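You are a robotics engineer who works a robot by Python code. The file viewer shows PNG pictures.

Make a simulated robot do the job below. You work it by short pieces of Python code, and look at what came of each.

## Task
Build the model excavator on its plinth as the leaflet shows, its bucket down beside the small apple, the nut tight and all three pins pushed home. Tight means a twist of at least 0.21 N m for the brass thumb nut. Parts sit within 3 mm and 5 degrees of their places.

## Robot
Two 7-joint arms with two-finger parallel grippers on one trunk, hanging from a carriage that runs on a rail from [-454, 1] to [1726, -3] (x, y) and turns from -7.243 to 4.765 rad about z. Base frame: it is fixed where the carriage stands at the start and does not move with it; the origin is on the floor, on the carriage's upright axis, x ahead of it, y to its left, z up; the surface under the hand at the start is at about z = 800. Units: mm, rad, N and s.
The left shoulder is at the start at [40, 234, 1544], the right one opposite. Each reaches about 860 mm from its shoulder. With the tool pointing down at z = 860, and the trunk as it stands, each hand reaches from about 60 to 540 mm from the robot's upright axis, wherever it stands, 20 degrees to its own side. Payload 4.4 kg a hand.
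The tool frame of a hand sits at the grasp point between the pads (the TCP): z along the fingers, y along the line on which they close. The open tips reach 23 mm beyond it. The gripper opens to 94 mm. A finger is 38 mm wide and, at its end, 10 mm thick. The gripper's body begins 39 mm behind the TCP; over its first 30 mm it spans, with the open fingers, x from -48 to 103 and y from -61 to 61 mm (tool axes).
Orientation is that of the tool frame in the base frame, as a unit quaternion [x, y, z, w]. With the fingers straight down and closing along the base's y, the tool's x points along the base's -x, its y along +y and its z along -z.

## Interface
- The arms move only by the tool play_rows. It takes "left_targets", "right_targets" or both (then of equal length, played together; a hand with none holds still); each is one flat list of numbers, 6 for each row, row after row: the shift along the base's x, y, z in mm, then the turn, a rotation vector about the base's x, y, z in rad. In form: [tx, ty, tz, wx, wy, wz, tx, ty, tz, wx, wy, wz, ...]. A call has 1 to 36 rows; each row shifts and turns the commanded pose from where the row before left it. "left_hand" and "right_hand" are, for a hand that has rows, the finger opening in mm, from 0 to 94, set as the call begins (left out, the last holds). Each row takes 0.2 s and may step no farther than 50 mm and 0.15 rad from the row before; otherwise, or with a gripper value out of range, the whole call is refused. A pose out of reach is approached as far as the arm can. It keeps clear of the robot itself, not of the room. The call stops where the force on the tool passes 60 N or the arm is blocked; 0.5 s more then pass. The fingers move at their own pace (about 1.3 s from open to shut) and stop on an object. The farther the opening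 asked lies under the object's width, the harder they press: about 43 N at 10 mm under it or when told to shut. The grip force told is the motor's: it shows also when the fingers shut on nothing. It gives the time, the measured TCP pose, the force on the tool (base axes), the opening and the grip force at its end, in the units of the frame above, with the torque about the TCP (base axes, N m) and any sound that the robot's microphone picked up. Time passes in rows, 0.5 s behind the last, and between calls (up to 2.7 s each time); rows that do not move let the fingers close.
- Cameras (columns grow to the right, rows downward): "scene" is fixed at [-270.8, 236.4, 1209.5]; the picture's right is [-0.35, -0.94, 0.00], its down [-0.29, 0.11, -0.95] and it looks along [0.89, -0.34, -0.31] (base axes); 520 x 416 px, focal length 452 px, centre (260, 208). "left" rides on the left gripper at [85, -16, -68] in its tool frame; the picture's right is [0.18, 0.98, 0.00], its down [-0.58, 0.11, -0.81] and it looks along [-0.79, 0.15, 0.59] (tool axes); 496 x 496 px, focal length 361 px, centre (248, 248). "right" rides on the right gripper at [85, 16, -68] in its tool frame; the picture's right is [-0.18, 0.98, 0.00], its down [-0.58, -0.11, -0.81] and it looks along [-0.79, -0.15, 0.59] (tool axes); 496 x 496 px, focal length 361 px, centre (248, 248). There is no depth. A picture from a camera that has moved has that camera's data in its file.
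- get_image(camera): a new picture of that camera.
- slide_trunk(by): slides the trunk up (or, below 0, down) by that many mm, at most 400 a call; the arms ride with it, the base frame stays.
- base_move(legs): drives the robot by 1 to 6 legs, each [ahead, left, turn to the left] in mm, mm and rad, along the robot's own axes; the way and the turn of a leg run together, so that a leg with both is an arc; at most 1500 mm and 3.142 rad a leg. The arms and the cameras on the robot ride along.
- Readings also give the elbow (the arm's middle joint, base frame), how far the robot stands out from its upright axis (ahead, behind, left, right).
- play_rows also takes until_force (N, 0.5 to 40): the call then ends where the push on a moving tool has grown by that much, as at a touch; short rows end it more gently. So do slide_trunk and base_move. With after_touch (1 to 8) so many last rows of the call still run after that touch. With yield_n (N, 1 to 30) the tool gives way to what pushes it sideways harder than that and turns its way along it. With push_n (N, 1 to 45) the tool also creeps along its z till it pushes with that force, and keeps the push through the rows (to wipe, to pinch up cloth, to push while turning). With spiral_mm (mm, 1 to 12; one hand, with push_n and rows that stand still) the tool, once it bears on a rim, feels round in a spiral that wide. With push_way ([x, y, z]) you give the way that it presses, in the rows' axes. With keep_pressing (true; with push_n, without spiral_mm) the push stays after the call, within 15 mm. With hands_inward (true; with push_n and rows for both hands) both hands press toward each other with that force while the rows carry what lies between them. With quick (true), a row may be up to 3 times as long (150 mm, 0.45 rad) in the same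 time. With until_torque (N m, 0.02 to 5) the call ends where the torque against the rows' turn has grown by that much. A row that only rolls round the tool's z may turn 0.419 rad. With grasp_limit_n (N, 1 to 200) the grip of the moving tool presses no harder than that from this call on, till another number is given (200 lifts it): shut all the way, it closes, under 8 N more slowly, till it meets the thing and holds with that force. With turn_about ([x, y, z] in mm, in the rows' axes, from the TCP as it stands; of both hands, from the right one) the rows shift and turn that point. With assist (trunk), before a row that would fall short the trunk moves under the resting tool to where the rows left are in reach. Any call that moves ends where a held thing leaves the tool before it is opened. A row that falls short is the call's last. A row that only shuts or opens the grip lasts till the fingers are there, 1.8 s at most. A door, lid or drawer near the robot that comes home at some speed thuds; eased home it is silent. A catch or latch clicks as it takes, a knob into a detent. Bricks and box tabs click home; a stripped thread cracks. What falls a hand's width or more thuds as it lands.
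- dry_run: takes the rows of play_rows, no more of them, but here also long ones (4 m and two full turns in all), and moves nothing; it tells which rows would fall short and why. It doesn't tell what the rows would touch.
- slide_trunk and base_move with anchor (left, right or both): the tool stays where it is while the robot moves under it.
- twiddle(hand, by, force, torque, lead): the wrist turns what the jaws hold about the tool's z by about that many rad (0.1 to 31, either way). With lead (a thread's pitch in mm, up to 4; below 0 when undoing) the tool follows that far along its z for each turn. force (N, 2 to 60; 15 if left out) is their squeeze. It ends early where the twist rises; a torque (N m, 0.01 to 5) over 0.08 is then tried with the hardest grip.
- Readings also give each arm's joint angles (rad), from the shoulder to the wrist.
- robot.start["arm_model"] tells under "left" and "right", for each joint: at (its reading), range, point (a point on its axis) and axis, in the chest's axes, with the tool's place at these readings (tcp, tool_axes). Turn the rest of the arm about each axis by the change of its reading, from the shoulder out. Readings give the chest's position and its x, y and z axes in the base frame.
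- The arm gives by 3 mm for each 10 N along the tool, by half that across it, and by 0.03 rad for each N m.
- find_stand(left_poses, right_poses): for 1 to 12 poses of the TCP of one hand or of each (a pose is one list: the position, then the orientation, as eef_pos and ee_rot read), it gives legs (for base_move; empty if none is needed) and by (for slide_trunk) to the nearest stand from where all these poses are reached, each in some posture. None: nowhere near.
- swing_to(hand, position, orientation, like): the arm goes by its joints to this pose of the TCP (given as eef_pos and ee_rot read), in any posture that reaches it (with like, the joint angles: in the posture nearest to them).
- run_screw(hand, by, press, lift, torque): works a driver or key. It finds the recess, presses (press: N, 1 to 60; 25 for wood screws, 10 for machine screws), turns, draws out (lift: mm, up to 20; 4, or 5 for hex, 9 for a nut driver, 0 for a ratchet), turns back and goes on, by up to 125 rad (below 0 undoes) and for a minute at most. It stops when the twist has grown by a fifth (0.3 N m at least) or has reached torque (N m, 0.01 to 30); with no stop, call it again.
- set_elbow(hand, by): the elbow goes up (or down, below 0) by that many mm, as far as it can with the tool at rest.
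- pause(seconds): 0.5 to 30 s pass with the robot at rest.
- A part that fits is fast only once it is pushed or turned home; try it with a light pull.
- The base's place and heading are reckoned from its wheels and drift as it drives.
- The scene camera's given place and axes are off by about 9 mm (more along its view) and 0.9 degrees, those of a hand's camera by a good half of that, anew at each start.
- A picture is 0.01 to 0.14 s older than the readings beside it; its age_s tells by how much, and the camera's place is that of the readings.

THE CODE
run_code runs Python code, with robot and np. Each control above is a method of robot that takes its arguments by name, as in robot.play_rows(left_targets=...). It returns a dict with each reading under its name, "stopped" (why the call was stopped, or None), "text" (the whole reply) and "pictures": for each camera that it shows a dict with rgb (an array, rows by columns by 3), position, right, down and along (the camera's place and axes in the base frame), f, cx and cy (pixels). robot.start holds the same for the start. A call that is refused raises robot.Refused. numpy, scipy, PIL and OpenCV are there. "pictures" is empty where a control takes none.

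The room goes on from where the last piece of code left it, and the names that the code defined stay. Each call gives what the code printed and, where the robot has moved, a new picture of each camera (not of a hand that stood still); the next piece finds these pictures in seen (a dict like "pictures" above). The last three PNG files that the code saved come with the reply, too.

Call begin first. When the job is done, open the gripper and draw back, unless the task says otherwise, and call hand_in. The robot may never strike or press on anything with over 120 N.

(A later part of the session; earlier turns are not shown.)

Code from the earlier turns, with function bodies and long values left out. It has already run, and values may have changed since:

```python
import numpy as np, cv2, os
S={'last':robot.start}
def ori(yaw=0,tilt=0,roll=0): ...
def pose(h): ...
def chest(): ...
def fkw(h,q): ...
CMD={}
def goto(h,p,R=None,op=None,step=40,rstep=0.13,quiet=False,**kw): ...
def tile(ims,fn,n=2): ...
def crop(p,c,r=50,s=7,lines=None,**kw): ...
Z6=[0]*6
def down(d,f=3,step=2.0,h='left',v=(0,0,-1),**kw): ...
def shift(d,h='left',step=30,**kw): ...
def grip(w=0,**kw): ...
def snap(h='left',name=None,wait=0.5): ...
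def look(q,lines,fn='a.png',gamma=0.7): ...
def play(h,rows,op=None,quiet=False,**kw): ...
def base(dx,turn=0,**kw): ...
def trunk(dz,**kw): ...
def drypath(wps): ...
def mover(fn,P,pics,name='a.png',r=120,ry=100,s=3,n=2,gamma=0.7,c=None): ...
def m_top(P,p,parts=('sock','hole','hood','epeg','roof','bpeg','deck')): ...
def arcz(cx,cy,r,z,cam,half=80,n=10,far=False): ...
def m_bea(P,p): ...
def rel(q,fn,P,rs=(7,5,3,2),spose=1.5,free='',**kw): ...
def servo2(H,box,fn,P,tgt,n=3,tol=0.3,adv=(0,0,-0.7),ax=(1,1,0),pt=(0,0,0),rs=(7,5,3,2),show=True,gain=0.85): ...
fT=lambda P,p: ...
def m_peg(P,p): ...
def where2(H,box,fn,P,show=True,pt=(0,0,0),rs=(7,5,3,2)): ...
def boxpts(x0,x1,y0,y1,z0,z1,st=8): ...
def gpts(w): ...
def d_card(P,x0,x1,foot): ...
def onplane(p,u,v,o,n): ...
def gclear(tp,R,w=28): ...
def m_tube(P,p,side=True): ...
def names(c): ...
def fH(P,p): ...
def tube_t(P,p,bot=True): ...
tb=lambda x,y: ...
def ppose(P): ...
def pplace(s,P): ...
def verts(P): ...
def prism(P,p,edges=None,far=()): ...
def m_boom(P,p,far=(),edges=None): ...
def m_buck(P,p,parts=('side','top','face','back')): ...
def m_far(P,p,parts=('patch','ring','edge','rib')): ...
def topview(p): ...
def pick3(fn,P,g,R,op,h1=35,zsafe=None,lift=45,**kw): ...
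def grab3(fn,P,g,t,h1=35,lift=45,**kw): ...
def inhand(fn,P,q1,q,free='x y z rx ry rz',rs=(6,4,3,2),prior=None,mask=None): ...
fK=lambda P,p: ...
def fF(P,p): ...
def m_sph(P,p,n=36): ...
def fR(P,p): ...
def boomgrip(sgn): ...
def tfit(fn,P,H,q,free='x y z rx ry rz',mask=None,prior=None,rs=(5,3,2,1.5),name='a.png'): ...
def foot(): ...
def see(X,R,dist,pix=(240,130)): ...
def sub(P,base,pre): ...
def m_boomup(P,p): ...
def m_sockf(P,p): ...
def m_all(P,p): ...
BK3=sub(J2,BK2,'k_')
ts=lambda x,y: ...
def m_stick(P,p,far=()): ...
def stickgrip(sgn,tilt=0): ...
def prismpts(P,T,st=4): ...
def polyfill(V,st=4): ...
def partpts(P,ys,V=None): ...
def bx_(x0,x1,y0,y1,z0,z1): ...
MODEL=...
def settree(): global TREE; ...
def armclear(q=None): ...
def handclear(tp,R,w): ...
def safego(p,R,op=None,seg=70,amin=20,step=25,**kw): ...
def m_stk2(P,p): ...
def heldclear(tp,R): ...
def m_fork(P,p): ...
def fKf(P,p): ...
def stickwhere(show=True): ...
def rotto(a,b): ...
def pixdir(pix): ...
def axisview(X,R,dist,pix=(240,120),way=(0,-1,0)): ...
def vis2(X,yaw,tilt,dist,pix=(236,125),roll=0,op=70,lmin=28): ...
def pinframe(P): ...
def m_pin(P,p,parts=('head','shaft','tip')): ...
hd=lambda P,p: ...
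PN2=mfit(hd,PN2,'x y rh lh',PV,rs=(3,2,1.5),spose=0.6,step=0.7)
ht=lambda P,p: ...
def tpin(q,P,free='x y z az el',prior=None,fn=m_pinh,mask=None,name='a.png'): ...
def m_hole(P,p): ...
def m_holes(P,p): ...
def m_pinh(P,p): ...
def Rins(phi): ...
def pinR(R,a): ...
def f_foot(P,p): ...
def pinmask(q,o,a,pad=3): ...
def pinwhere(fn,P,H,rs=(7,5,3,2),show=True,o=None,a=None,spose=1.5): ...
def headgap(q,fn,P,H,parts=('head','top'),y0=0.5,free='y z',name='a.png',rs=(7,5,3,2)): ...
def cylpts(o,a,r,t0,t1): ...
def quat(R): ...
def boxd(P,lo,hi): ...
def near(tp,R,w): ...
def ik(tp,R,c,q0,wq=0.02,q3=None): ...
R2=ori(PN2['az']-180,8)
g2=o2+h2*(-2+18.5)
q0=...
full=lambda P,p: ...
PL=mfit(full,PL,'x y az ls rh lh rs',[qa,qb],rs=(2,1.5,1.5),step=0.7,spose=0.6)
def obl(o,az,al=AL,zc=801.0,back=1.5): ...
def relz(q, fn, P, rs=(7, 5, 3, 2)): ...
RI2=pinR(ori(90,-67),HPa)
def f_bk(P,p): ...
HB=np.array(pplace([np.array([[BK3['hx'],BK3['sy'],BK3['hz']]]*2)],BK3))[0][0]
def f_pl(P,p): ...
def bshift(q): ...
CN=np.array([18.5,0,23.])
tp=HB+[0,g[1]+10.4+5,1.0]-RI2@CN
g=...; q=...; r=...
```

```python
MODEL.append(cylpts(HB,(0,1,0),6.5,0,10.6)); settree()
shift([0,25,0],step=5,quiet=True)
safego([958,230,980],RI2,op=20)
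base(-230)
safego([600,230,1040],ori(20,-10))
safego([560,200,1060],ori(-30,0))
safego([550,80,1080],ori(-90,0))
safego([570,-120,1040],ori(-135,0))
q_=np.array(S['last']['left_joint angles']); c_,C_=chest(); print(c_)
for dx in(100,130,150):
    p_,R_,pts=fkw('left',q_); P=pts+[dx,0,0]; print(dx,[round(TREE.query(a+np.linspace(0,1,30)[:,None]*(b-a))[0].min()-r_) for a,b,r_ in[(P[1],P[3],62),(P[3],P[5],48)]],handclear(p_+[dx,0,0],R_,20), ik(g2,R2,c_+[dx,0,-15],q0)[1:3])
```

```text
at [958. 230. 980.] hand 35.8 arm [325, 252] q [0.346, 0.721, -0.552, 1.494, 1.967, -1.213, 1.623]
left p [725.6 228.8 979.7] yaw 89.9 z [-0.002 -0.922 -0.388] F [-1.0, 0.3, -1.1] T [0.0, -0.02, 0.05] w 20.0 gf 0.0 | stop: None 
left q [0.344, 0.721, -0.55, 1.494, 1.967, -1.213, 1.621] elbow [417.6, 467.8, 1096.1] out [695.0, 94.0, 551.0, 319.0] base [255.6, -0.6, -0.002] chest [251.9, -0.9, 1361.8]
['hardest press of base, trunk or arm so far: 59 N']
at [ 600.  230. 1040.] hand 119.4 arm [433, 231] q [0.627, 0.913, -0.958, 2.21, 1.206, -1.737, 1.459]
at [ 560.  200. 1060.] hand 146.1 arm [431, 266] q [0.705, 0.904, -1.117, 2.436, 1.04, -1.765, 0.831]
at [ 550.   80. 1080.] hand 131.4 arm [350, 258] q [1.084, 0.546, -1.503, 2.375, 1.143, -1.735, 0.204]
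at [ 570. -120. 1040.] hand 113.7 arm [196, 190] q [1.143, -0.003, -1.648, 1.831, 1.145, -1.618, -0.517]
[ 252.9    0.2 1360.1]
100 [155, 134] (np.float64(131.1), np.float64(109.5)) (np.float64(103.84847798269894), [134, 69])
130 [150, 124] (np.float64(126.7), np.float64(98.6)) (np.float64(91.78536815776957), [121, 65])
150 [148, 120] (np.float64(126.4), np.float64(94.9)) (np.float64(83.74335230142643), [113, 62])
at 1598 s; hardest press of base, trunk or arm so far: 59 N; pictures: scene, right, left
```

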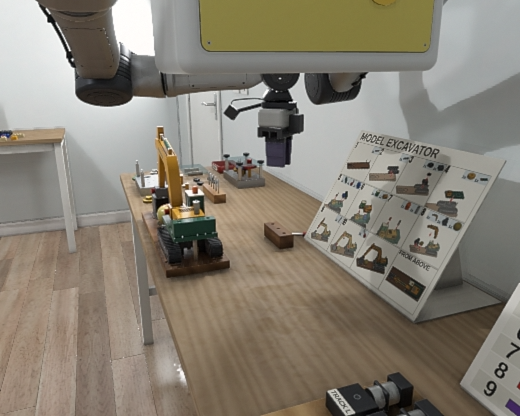

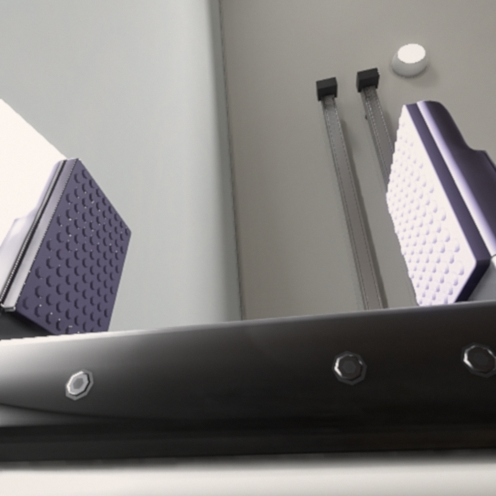

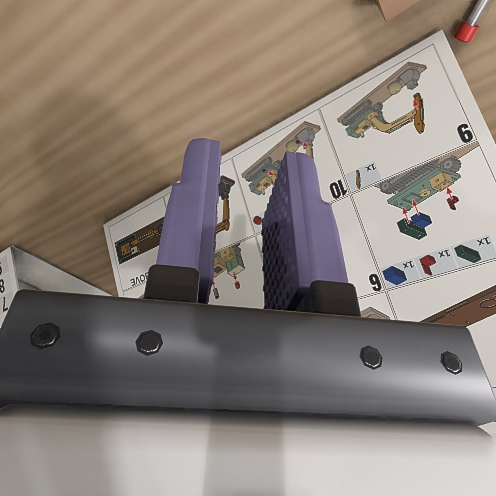

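```python
o2,a2=pinframe(PN2); h2=np.array([a2[0],a2[1],0]); h2/=np.linalg.norm(h2)
R2=ori(PN2['az']-180,8); g2=o2+h2*(-3+18.5); g2[2]=824.3+2.57; print(o2,PN2['az'],g2,near(g2,R2,20))
base(140)
c_,C_=chest(); print(ik(g2,R2,c_,np.array([0.66,-0.32,-1.56,0.95,0.8,-1.26,-1.02])))
wps=[(g2+[5,25,110],R2),(g2+[0,0,50],R2),(g2,R2)]
drypath(wps)
```

```text
[ 699.703 -241.467  806.5  ] 44.5 [ 710.758 -230.603  826.87 ] [{'leaf': np.float64(5.6), 'block': np.float64(10.1), 'z': np.float64(801.5)}, {'leaf': np.float64(19.0), 'block': np.float64(26.0), 'z': np.float64(861.1)}]
left p [ 716.3 -119.1 1041.1] yaw -134.8 z [-0.002  0.006 -1.   ] F [1.0, -0.3, 0.0] T [0.0, -0.01, 0.02] w 20.0 gf 0.0 | stop: None 
left q [1.143, -0.003, -1.646, 1.833, 1.143, -1.618, -0.515] elbow [774.8, 199.2, 1202.4] out [697.0, 94.0, 292.0, 319.0] base [392.9, -2.6, -0.005] chest [395.2, -1.1, 1360.8]
['hardest press of base, trunk or arm so far: 59 N']
(array([ 0.658, -0.319, -1.563,  0.945,  0.8  , -1.259, -1.024]), np.float64(2.3226805424836678e-08), [73, 62], array([ 647.,   86., 1087.]))
6 rows: every row is in reach
at 1599 s; hardest press of base, trunk or arm so far: 59 N; pictures: scene, right, left
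```

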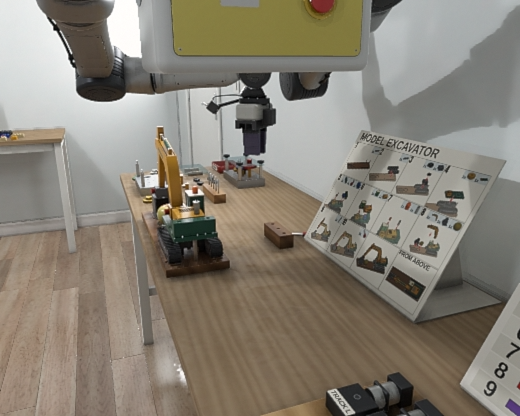

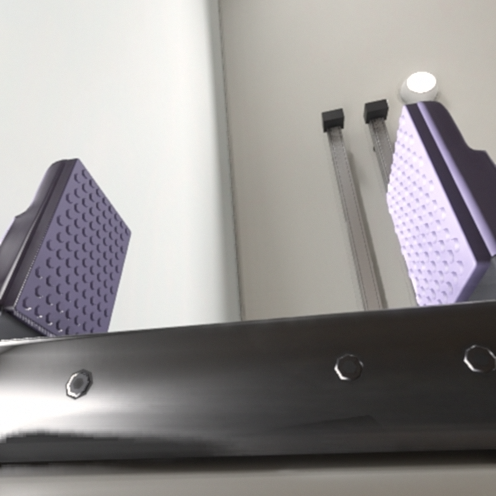

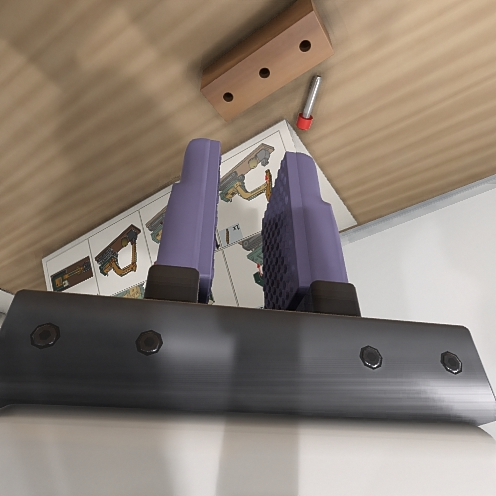

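```python
PN2.update(rh=6.7,lh=10.1,ls=37.5,rs=3.33)
R2=ori(PN2['az']-180,0); g2=o2+h2*(3+18.5); g2[2]=824.0; print(near(g2,R2,18))
wps=[(g2+[5,25,130],R2),(g2+[0,0,50],R2),(g2,R2)]
if drypath(wps):
    for p_,R_ in wps[:2]: safego(p_,R_,op=18,seg=50)
    q=snap(); Q=relz(q,full,PN2); o,a=pinframe(Q); print(o-o2,Q['az'],q['TP']-g2)
    look(q,np.array(full(Q,q))+Q['_off'][0])
```

```text
[{'leaf': np.float64(11.8), 'block': np.float64(7.5), 'z': np.float64(801.0)}, {'leaf': np.float64(13.9), 'block': np.float64(27.0), 'z': np.float64(863.0)}]
5 rows: left hand would fall short: row 2 (row 2: the arm would meet the other arm; short by 30.0 mm and 0.0 rad; the last pose is in reach with the trunk moved by -50.0 mm; with assist the robot looks for a place from which the rows are in reach)
at 1599 s; hardest press of base, trunk or arm so far: 59 N; pictures: scene
```

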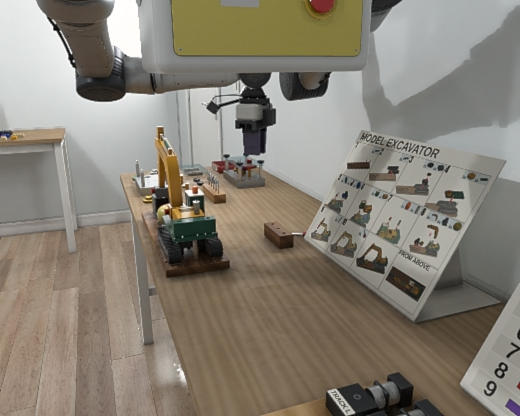

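```python
wps=[(np.array([716,-140,950.]),R2),(np.array([716,-185,900.]),R2),(g2+[0,0,45],R2),(g2,R2)]
for p_,R_ in wps: print(near(p_,R_,18),handclear(p_,R_,18))
if drypath(wps):
    for p_,R_ in wps[:3]: safego(p_,R_,op=18,seg=50)
    q=snap(); Q=relz(q,full,PN2); o,a=pinframe(Q); print(o-o2,Q['az'],q['TP']-g2)
    look(q,np.array(full(Q,q))+Q['_off'][0])
```

```text
[{'leaf': np.float64(129.0), 'block': np.float64(91.0), 'z': np.float64(927.0)}, {'leaf': np.float64(130.2), 'block': np.float64(153.0), 'z': np.float64(989.0)}] (np.float64(119.2), np.float64(76.2))
[{'leaf': np.float64(69.3), 'block': np.float64(41.0), 'z': np.float64(877.0)}, {'leaf': np.float64(70.9), 'block': np.float64(103.0), 'z': np.float64(939.0)}] (np.float64(157.3), np.float64(89.1))
[{'leaf': np.float64(29.5), 'block': np.float64(14.4), 'z': np.float64(846.0)}, {'leaf': np.float64(30.6), 'block': np.float64(72.0), 'z': np.float64(908.0)}] (np.float64(190.4), np.float64(129.3))
[{'leaf': np.float64(11.8), 'block': np.float64(7.5), 'z': np.float64(801.0)}, {'leaf': np.float64(13.9), 'block': np.float64(27.0), 'z': np.float64(863.0)}] (np.float64(186.0), np.float64(119.6))
6 rows: left hand would fall short: row 6 (row 6: the arm would meet the robot's body; short by 4.0 mm and 0.0 rad; the last pose is in reach with the trunk moved by -50.0 mm; with assist the robot looks for a place from which the rows are in reach)
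at 1599 s; hardest press of base, trunk or arm so far: 59 N; pictures: scene
```

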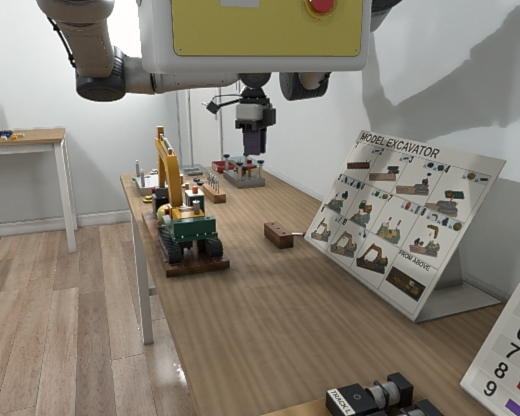

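```python
trunk(-22); print(armclear())
if drypath(wps):
    for p_,R_ in wps[:3]: safego(p_,R_,op=18,seg=50)
    q=snap(); Q=relz(q,full,PN2); o,a=pinframe(Q); print(o-o2,Q['az'],q['TP']-g2)
    look(q,np.array(full(Q,q))+Q['_off'][0])
```

```text
left p [ 714.2 -120.2 1020. ] yaw -134.8 z [-0.002  0.006 -1.   ] F [0.7, 0.2, 0.8] T [0.01, 0.01, 0.0] w 20.0 gf 0.0 | stop: None 
left q [1.143, -0.003, -1.646, 1.833, 1.143, -1.618, -0.515] elbow [776.8, 201.5, 1183.9] out [697.0, 94.0, 292.0, 320.0] base [395.8, -3.2, -0.001] chest [396.0, -0.6, 1338.8]
[132, 101]
6 rows: every row is in reach
at [ 716. -140.  950.] hand 76.2 arm [99, 59] q [1.051, -0.056, -1.737, 1.662, 1.038, -1.504, -0.586]
at [ 716. -185.  900.] hand 74.1 arm [61, 45] q [0.972, -0.183, -1.778, 1.414, 0.995, -1.419, -0.661]
at [ 715. -226.  869.] hand 92.8 arm [53, 57] q [0.908, -0.316, -1.798, 1.159, 0.981, -1.347, -0.749]
[-0.742 -1.071  0.   ] 44.58650880676397 [ 1.222  0.858 44.026]
at 1606 s; hardest press of base, trunk or arm so far: 59 N; pictures: scene, right, left, a.png
```

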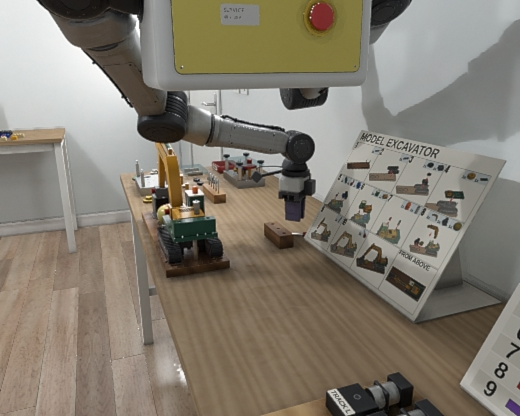

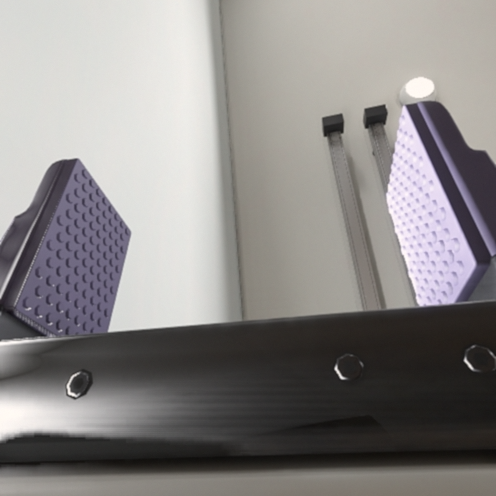

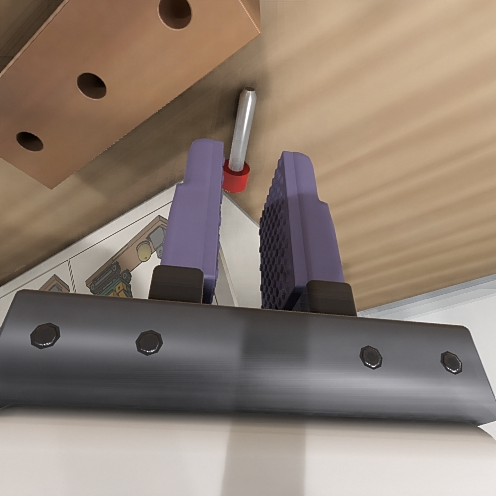

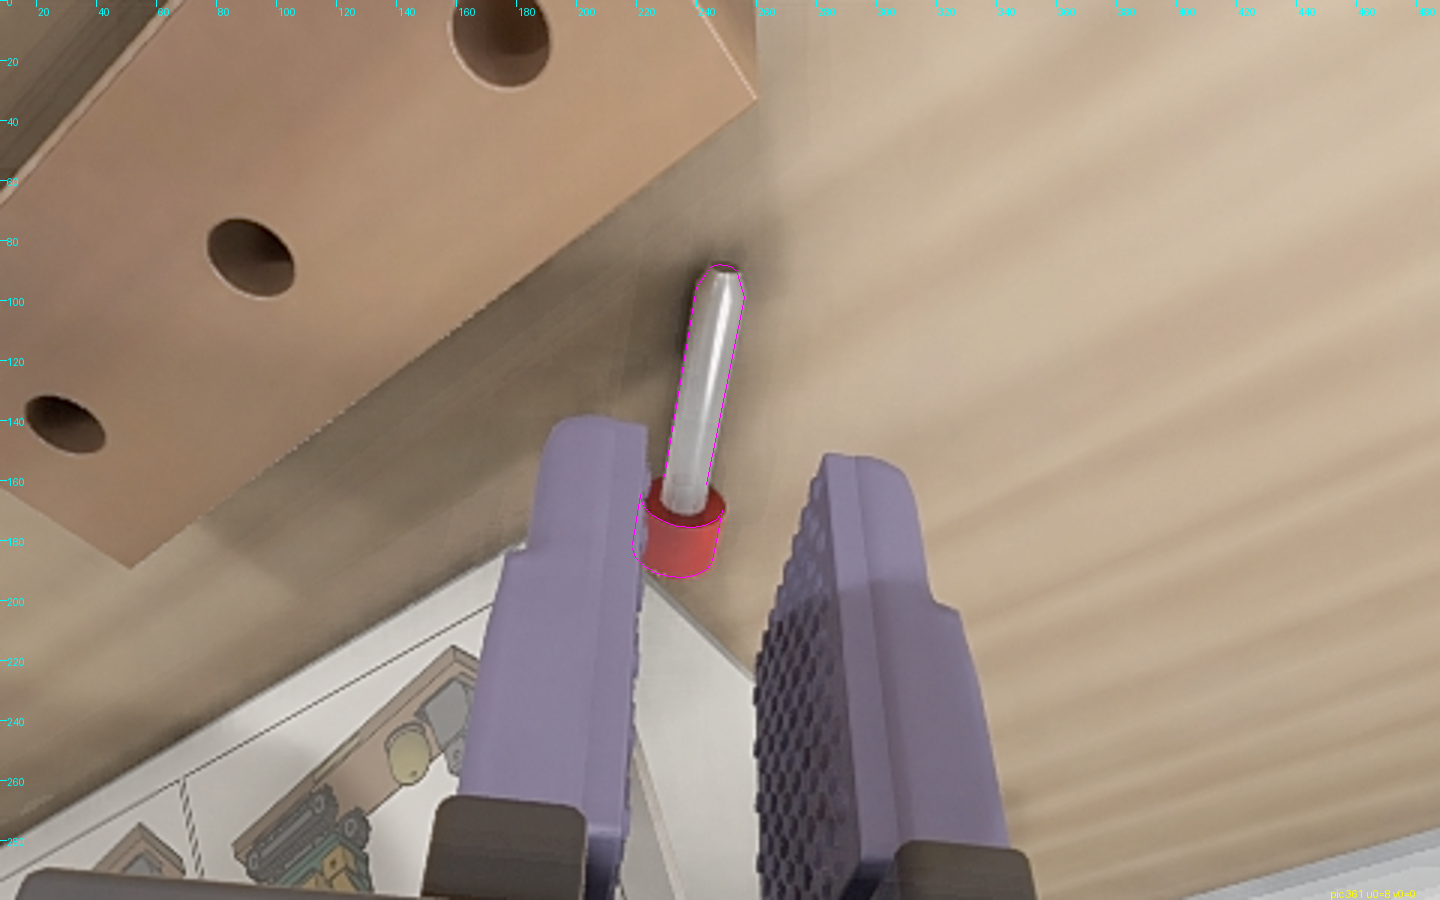

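```python
g2n=o+h2*(3+18.5); g2n[2]=824.0
shift((g2n-q['TP'])*[0.7,0.7,0],quiet=True)
r=shift([0,0,-28],step=4,until_force=3,quiet=True); assert not r['stopped']; c=armclear(); print(c); assert min(c)>35
q=snap(); Q=relz(q,full,Q); o,a=pinframe(Q); g2n=o+h2*(3+18.5); g2n[2]=824.0; print(q['TP']-g2n)
shift((g2n-q['TP'])*[0.7,0.7,0],quiet=True)
r=down(19,1.5,step=0.7); print(armclear())
q=snap(); Q=relz(q,full,Q); o,a=pinframe(Q); print('head in tool',q['TR'].T@(o-q['TP']),q['TP'],S['last']['left_mean force'])
look(q,np.array(full(Q,q))+Q['_off'][0])
```

```text
[54, 58]
[-0.4   -0.563 16.62 ]
left p [ 714.5 -227.6  822.1] yaw -135.6 z [ 0.006  0.002 -1.   ] F [1.0, 0.0, 1.2] T [0.0, -0.01, 0.0] w 18.1 gf 0.0 | stop: stopped in row 28 (left hand): the force on the tool changed by as much as was asked; the commanded pose now lies on the row's line, as far along as the tool got 
   !! ["stopped in row 28 (left hand): the force on the tool changed by as much as was asked; the commanded pose now lies on the row's line, as far along as the tool got"]
[57, 58]
head in tool [-19.824  -0.511  16.056] [ 713.779 -226.917  822.659] [0.32, 0.11, -0.06]
at 1616 s; hardest press of base, trunk or arm so far: 59 N; pictures: scene, left, a.png
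```

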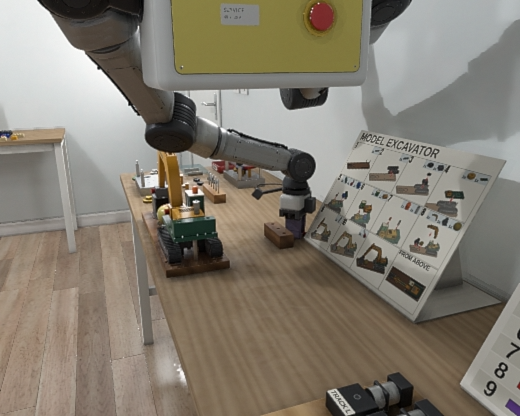

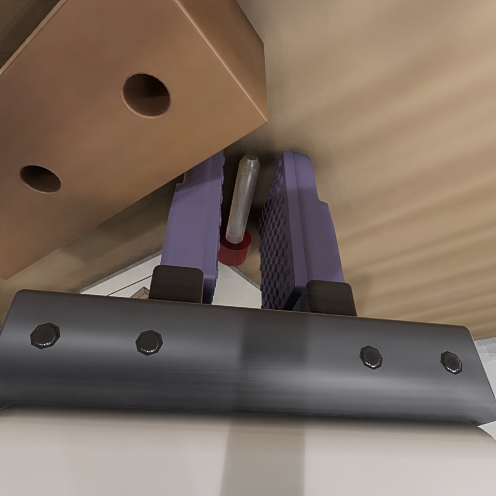

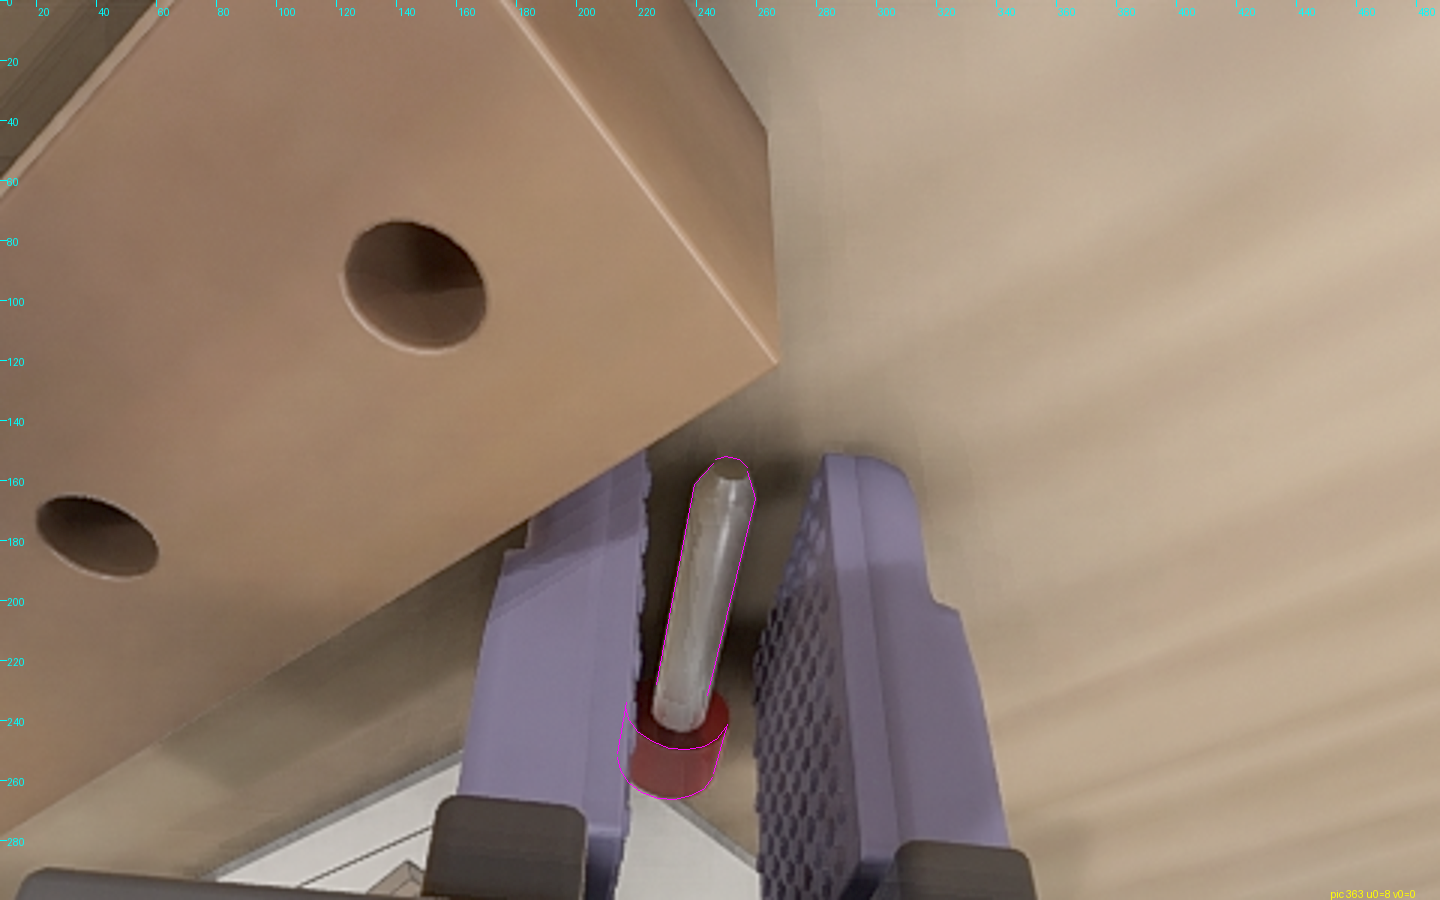

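```python
play('left',[[0,0,0.9,0,0,0],list(h2*2)+[0,0,0]],quiet=True)
grip(0); q1=snap(); zpick=q1['TP'][2]; print(q1['TP'],S['last']['left_mean force'])
r=shift([0,0,45],step=5,until_force=4,quiet=True); print(r['stopped'])
qh=snap(); print(S['last']['left_grip_width'])
tile([crop(q1,(245,190),90,4,ry=100,gamma=0.6),crop(qh,(245,190),90,4,ry=100,gamma=0.6)],'a.png',2)
```

```text
left p [ 715.9 -223.8  823.9] yaw -135.6 z [-0.    -0.004 -1.   ] F [-0.1, 0.0, -0.2] T [0.01, 0.0, -0.03] w 5.6 gf 43.2 | stop: None 
[ 715.634 -223.738  824.207] [0.16, -0.17, -0.05]
None
5.6
at 1621 s; hardest press of base, trunk or arm so far: 59 N; pictures: scene, left, a.png
```

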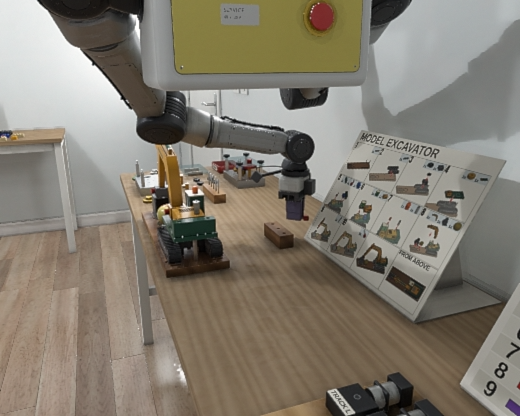

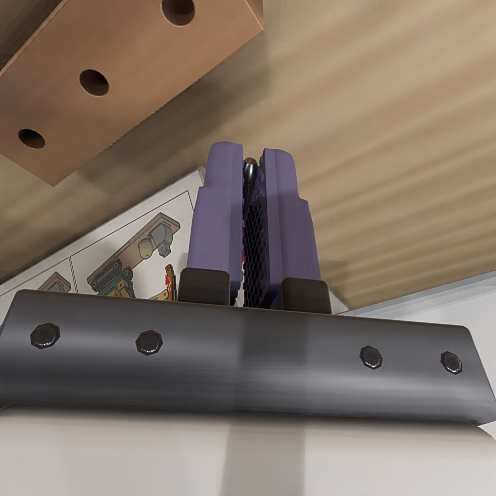

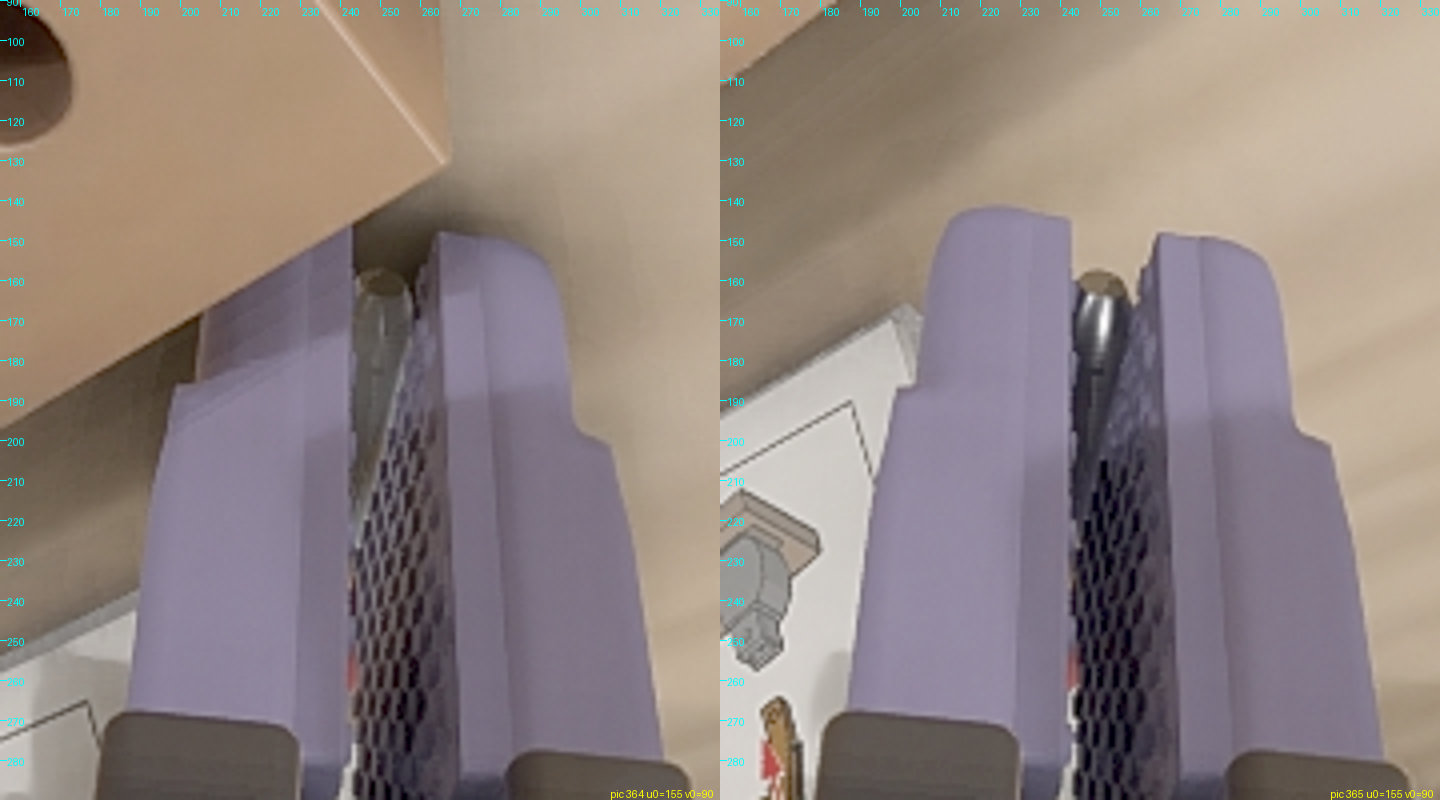

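```python
safego([716,-185,905],R2,seg=50); safego([716,-135,960],R2,seg=50); safego([716,-120,1010],R2)
trunk(22); base(-160)
safego([560,-110,980],ori(-190,0))
SP=np.array([471,-35,824.2]); RD=ori(-256,0)
wps=[(SP+[10,-20,110],ori(-225,0)),(SP+[0,0,40],RD),(SP,RD)]
if drypath(wps):
    for p_,R_ in wps[:2]: safego(p_,R_)
    shift([0,0,-33],step=6,quiet=True)
    r=down(9,1.5,step=0.6); print(pose('left')[0],S['last']['left_joint angles'])
```

```text
at [ 716. -185.  905.] hand 89.9 arm [61, 44] q [0.958, -0.173, -1.745, 1.426, 0.984, -1.44, -0.675]
at [ 716. -135.  960.] hand 77.2 arm [104, 63] q [1.051, -0.033, -1.702, 1.703, 1.047, -1.536, -0.586]
at [ 716. -120. 1010.] hand 78.8 arm [128, 92] q [1.112, 0.007, -1.637, 1.826, 1.117, -1.616, -0.543]
left p [ 715.8 -118.8 1033.3] yaw -135.7 z [-0.006 -0.002 -1.   ] F [-0.2, 0.1, -0.4] T [0.01, 0.04, -0.03] w 5.6 gf 43.0 | stop: None 
left q [1.114, 0.007, -1.639, 1.827, 1.119, -1.616, -0.541] elbow [769.6, 206.2, 1194.9] out [697.0, 94.0, 293.0, 319.0] base [395.7, -3.2, -0.001] chest [395.7, -1.0, 1359.1]
left p [ 555.2 -116.9 1034.6] yaw -135.8 z [-0.006 -0.002 -1.   ] F [0.1, 1.0, 0.2] T [0.03, -0.01, 0.0] w 5.6 gf 42.5 | stop: None 
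left q [1.115, 0.005, -1.639, 1.827, 1.119, -1.616, -0.541] elbow [612.4, 206.9, 1193.8] out [697.0, 94.0, 293.0, 319.0] base [231.4, 1.1, 0.004] chest [236.5, 0.7, 1359.9]
['hardest press of base, trunk or arm so far: 59 N']
at [ 560. -110.  980.] hand 122.0 arm [208, 183] q [1.169, -0.003, -1.826, 1.747, 1.126, -1.414, -1.47]
6 rows: every row is in reach
at [481. -55. 934.] hand 102.9 arm [213, 167] q [1.155, 0.049, -2.056, 1.963, 0.977, -1.314, -1.822]
at [471. -35. 864.] hand 84.4 arm [204, 126] q [1.145, 0.002, -2.262, 1.85, 0.897, -1.114, -2.299]
left p [470.5 -36.1 824.3] yaw 104.1 z [ 0.001  0.002 -1.   ] F [-0.3, -0.2, 0.5] T [0.0, -0.01, 0.01] w 5.6 gf 43.0 | stop: stopped in row 10 (left hand): the force on the tool changed by as much as was asked; the commanded pose now lies on the row's line, as far along as the tool got 
   !! ["stopped in row 10 (left hand): the force on the tool changed by as much as was asked; the commanded pose now lies on the row's line, as far along as the tool got"]
[470.5 -36.1 824.3] [1.042, 0.023, -2.248, 1.744, 0.843, -1.103, -2.37]
at 1639 s; hardest press of base, trunk or arm so far: 59 N; pictures: scene, right, left
```

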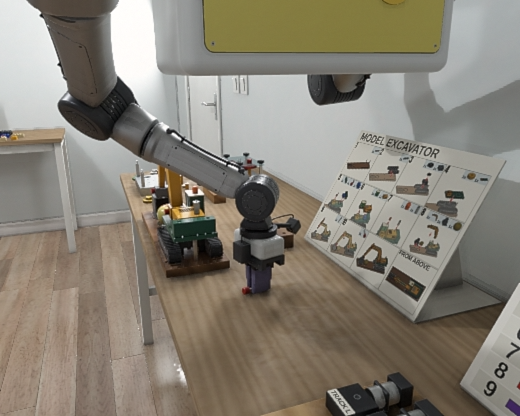

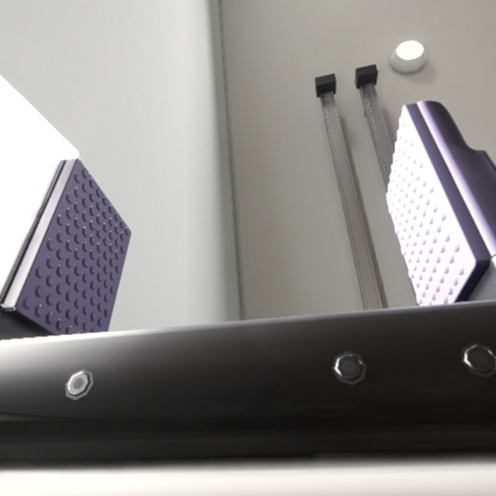

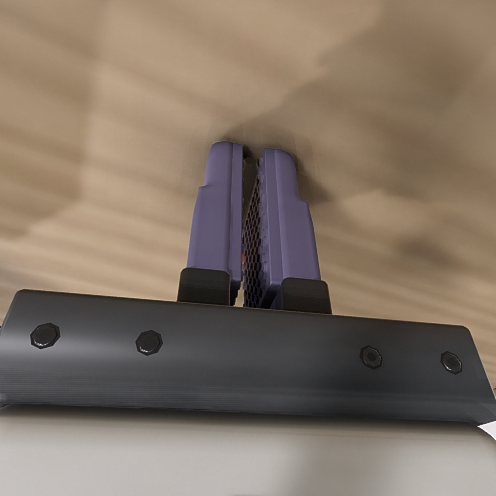

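```python
grip(11); play('left',[Z6]*5,quiet=True); grip(26,quiet=True)
r=shift([0,0,35],step=6,quiet=True); shift([-3,12,0],quiet=True); qb=snap(wait=1.0)
o=SP+RD@np.array([-23,0,18]); PL.update(x=o[0],y=o[1],z=806.5,az=-76,el=-5,s0=4)
PL=relz(qb,full,PL); print(PL['x'],PL['y'],PL['az']); look(qb,np.array(full(PL,qb))+PL['_off'][0],'b.png')
shift([0,30,100],step=20,quiet=True)
for yaw in(-200,-140,-80,-20): safego([465,40,970],ori(yaw,0),step=30)
o,a=pinframe(PL); tO,RO=obl(o,PL['az']); print(tO,near(tO,RO,26),handclear(tO,RO,26))
wps=[(np.array([450,40,950.]),ori(20,-10,0)),(tO+[-10,30,70],RO),(tO+[0,0,25],RO),(tO,RO)]
if drypath(wps):
    for p_,R_ in wps[:3]: safego(p_,R_)
    q=snap(); Q=relz(q,full,PL); o,a=pinframe(Q); print(o,Q['az'])
    look(q,np.array(full(Q,q))+Q['_off'][0])
```

```text
left p [471.2 -36.8 824.4] yaw 104.1 z [ 0.001  0.002 -1.   ] F [0.2, -1.0, -0.2] T [0.0, 0.0, 0.0] w 10.6 gf 0.1 | stop: None 
464.569743860183 -10.836992178939136 -76.67772710190098
at [465.  40. 970.] hand 93.3 arm [290, 203] q [1.117, 0.351, -1.981, 2.276, 0.878, -1.457, -1.428]
at [465.  40. 970.] hand 94.0 arm [279, 200] q [0.894, 0.415, -1.761, 2.278, 0.799, -1.644, -0.545]
at [465.  40. 970.] hand 110.7 arm [266, 194] q [0.644, 0.431, -1.513, 2.274, 0.696, -1.815, 0.307]
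at [465.  40. 970.] hand 110.7 arm [265, 193] q [0.599, 0.428, -1.47, 2.274, 0.667, -1.843, 1.321]
[461.546   1.932 828.132] [{'leaf': np.float64(193.0), 'block': np.float64(202.4), 'z': np.float64(801.0)}, {'leaf': np.float64(248.4), 'block': np.float64(237.3), 'z': np.float64(811.6)}] (np.float64(96.8), np.float64(88.3))
11 rows: every row is in reach
at [450.  40. 950.] hand 114.1 arm [281, 179] q [0.438, 0.445, -1.319, 2.222, 0.733, -1.801, 1.878]
at [452.  32. 898.] hand 81.1 arm [442, 156] q [-0.272, 0.559, -0.757, 2.065, 0.974, -0.588, 2.22]
at [462.   2. 853.] hand 91.8 arm [413, 129] q [-0.199, 0.473, -0.838, 1.88, 1.018, -0.517, 2.129]
[464.587 -13.302 806.5  ] -76.33168535045364
at 1669 s; hardest press of base, trunk or arm so far: 59 N; pictures: scene, left, b.png, a.png
```

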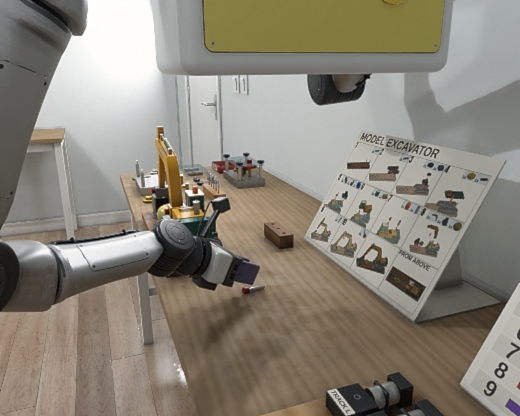

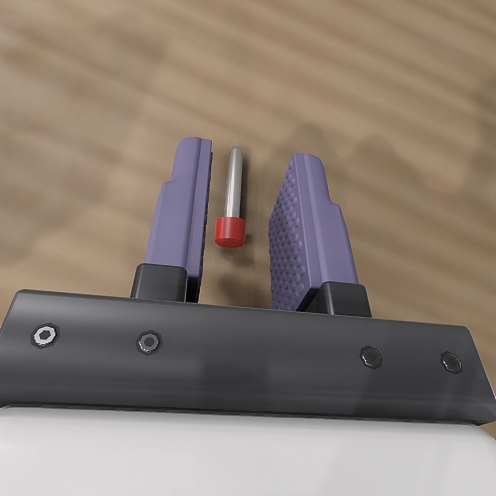

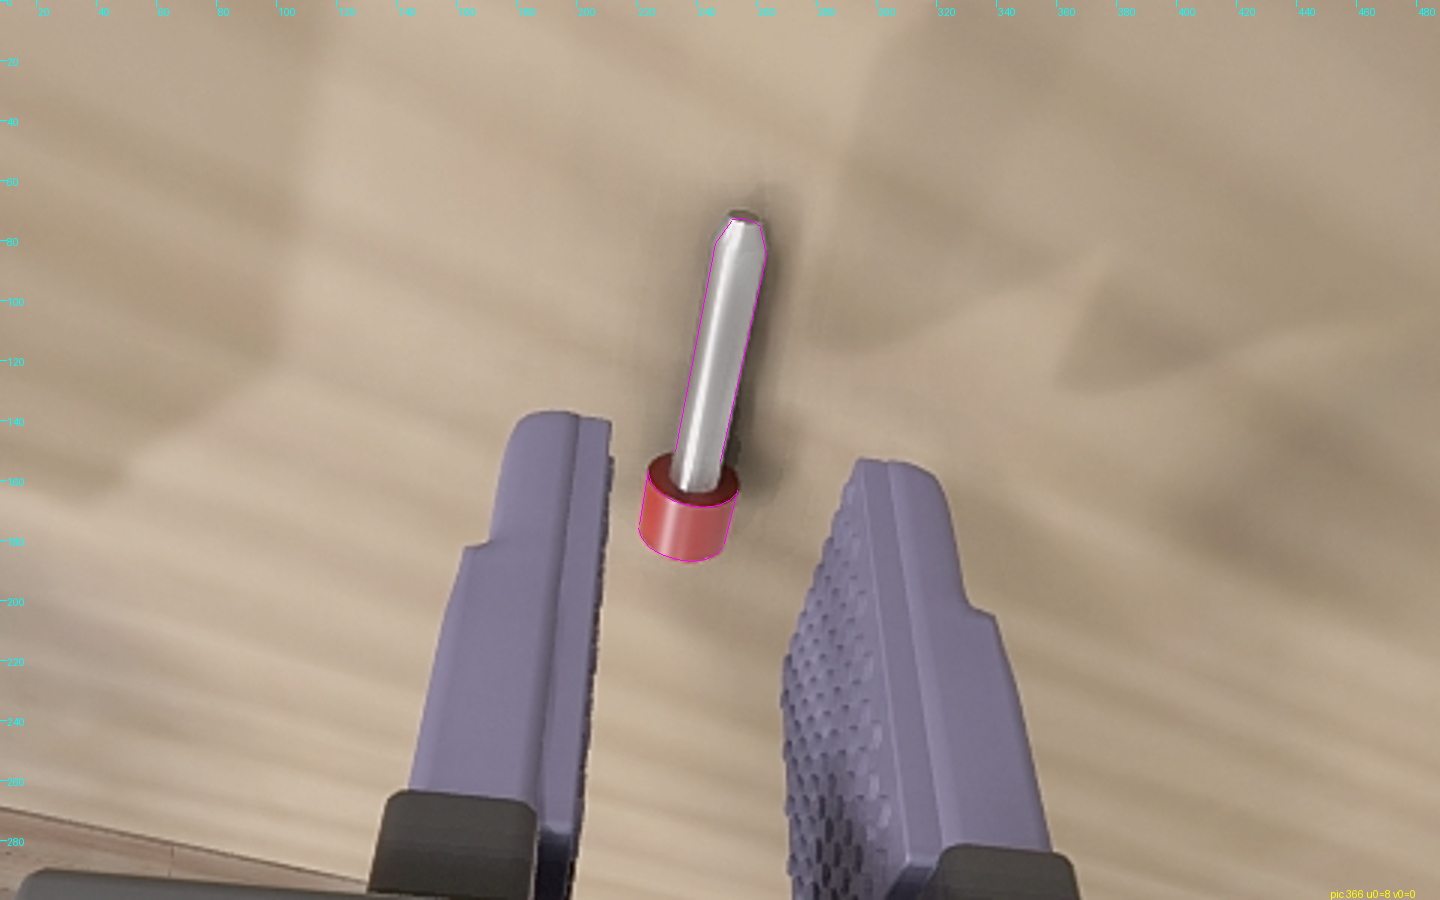

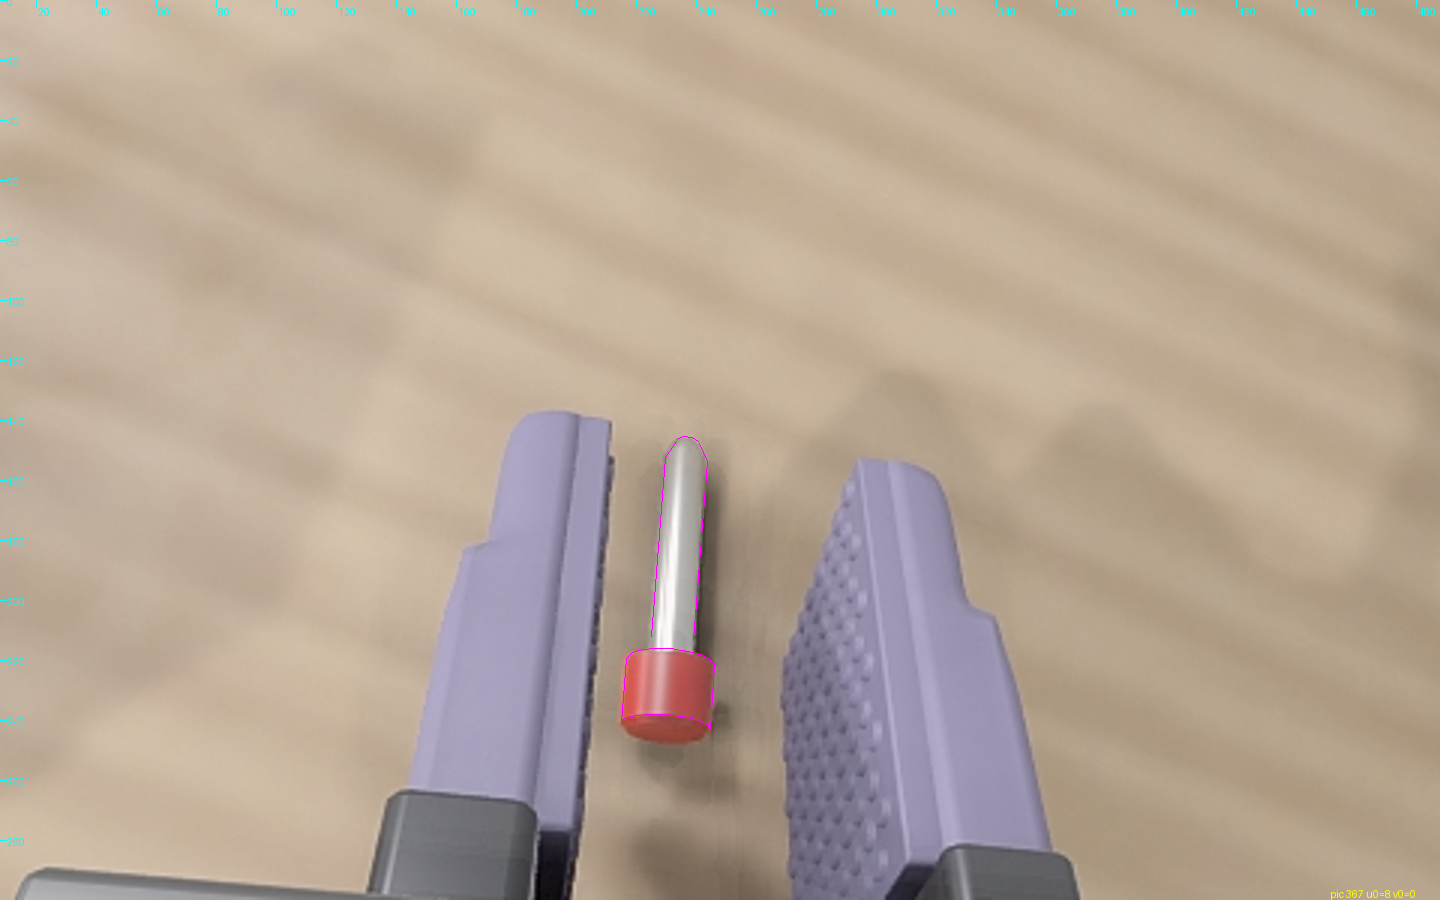

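```python
tO,RO=obl(o,Q['az'])
goto('left',tO+[0,0,8]+(CMD['left'][0]-q['TP'])*[0.5,0.5,0],RO,step=5,quiet=True,until_force=3)
q=snap(); Q=relz(q,full,Q); o,a=pinframe(Q); tO,RO=obl(o,Q['az']); print(o,Q['az'],q['TP']-tO)
shift((tO-q['TP'])*[0.8,0.8,0],quiet=True)
r=down(11,1.5,step=0.5)
q=snap(); Q=relz(q,full,Q); o,a=pinframe(Q); tO,RO=obl(o,Q['az']); print(o,Q['az'],q['TP']-tO,S['last']['left_mean force'],S['last']['left_torque'])
oT=q['TR'].T@(o+Q['_off'][0]-q['TP']); aT=q['TR'].T@a; print('head in tool',oT,aT,r['stopped'] is not None)
look(q,np.array(full(Q,q))+Q['_off'][0])
```

```text
[466.09  -13.019 806.5  ] -76.08025111517766 [ 0.714 -0.279  9.905]
left p [461.9  -0.5 827.1] yaw 104.0 z [ 0.213 -0.857 -0.469] F [0.8, -0.3, 0.3] T [-0.03, 0.01, 0.0] w 25.7 gf 0.0 | stop: stopped in row 22 (left hand): the force on the tool changed by as much as was asked; the commanded pose now lies on the row's line, as far along as the tool got 
   !! ["stopped in row 22 (left hand): the force on the tool changed by as much as was asked; the commanded pose now lies on the row's line, as far along as the tool got"]
[465.504 -13.324 806.5  ] -76.01540073666001 [-0.065 -0.002 -0.296] [0.08, -0.07, 0.09] [0.01, -0.02, 0.03]
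head in tool [-12.891  -0.06   21.725] [ 0.39  -0.001  0.921] True
at 1676 s; hardest press of base, trunk or arm so far: 59 N; pictures: scene, left, a.png
```

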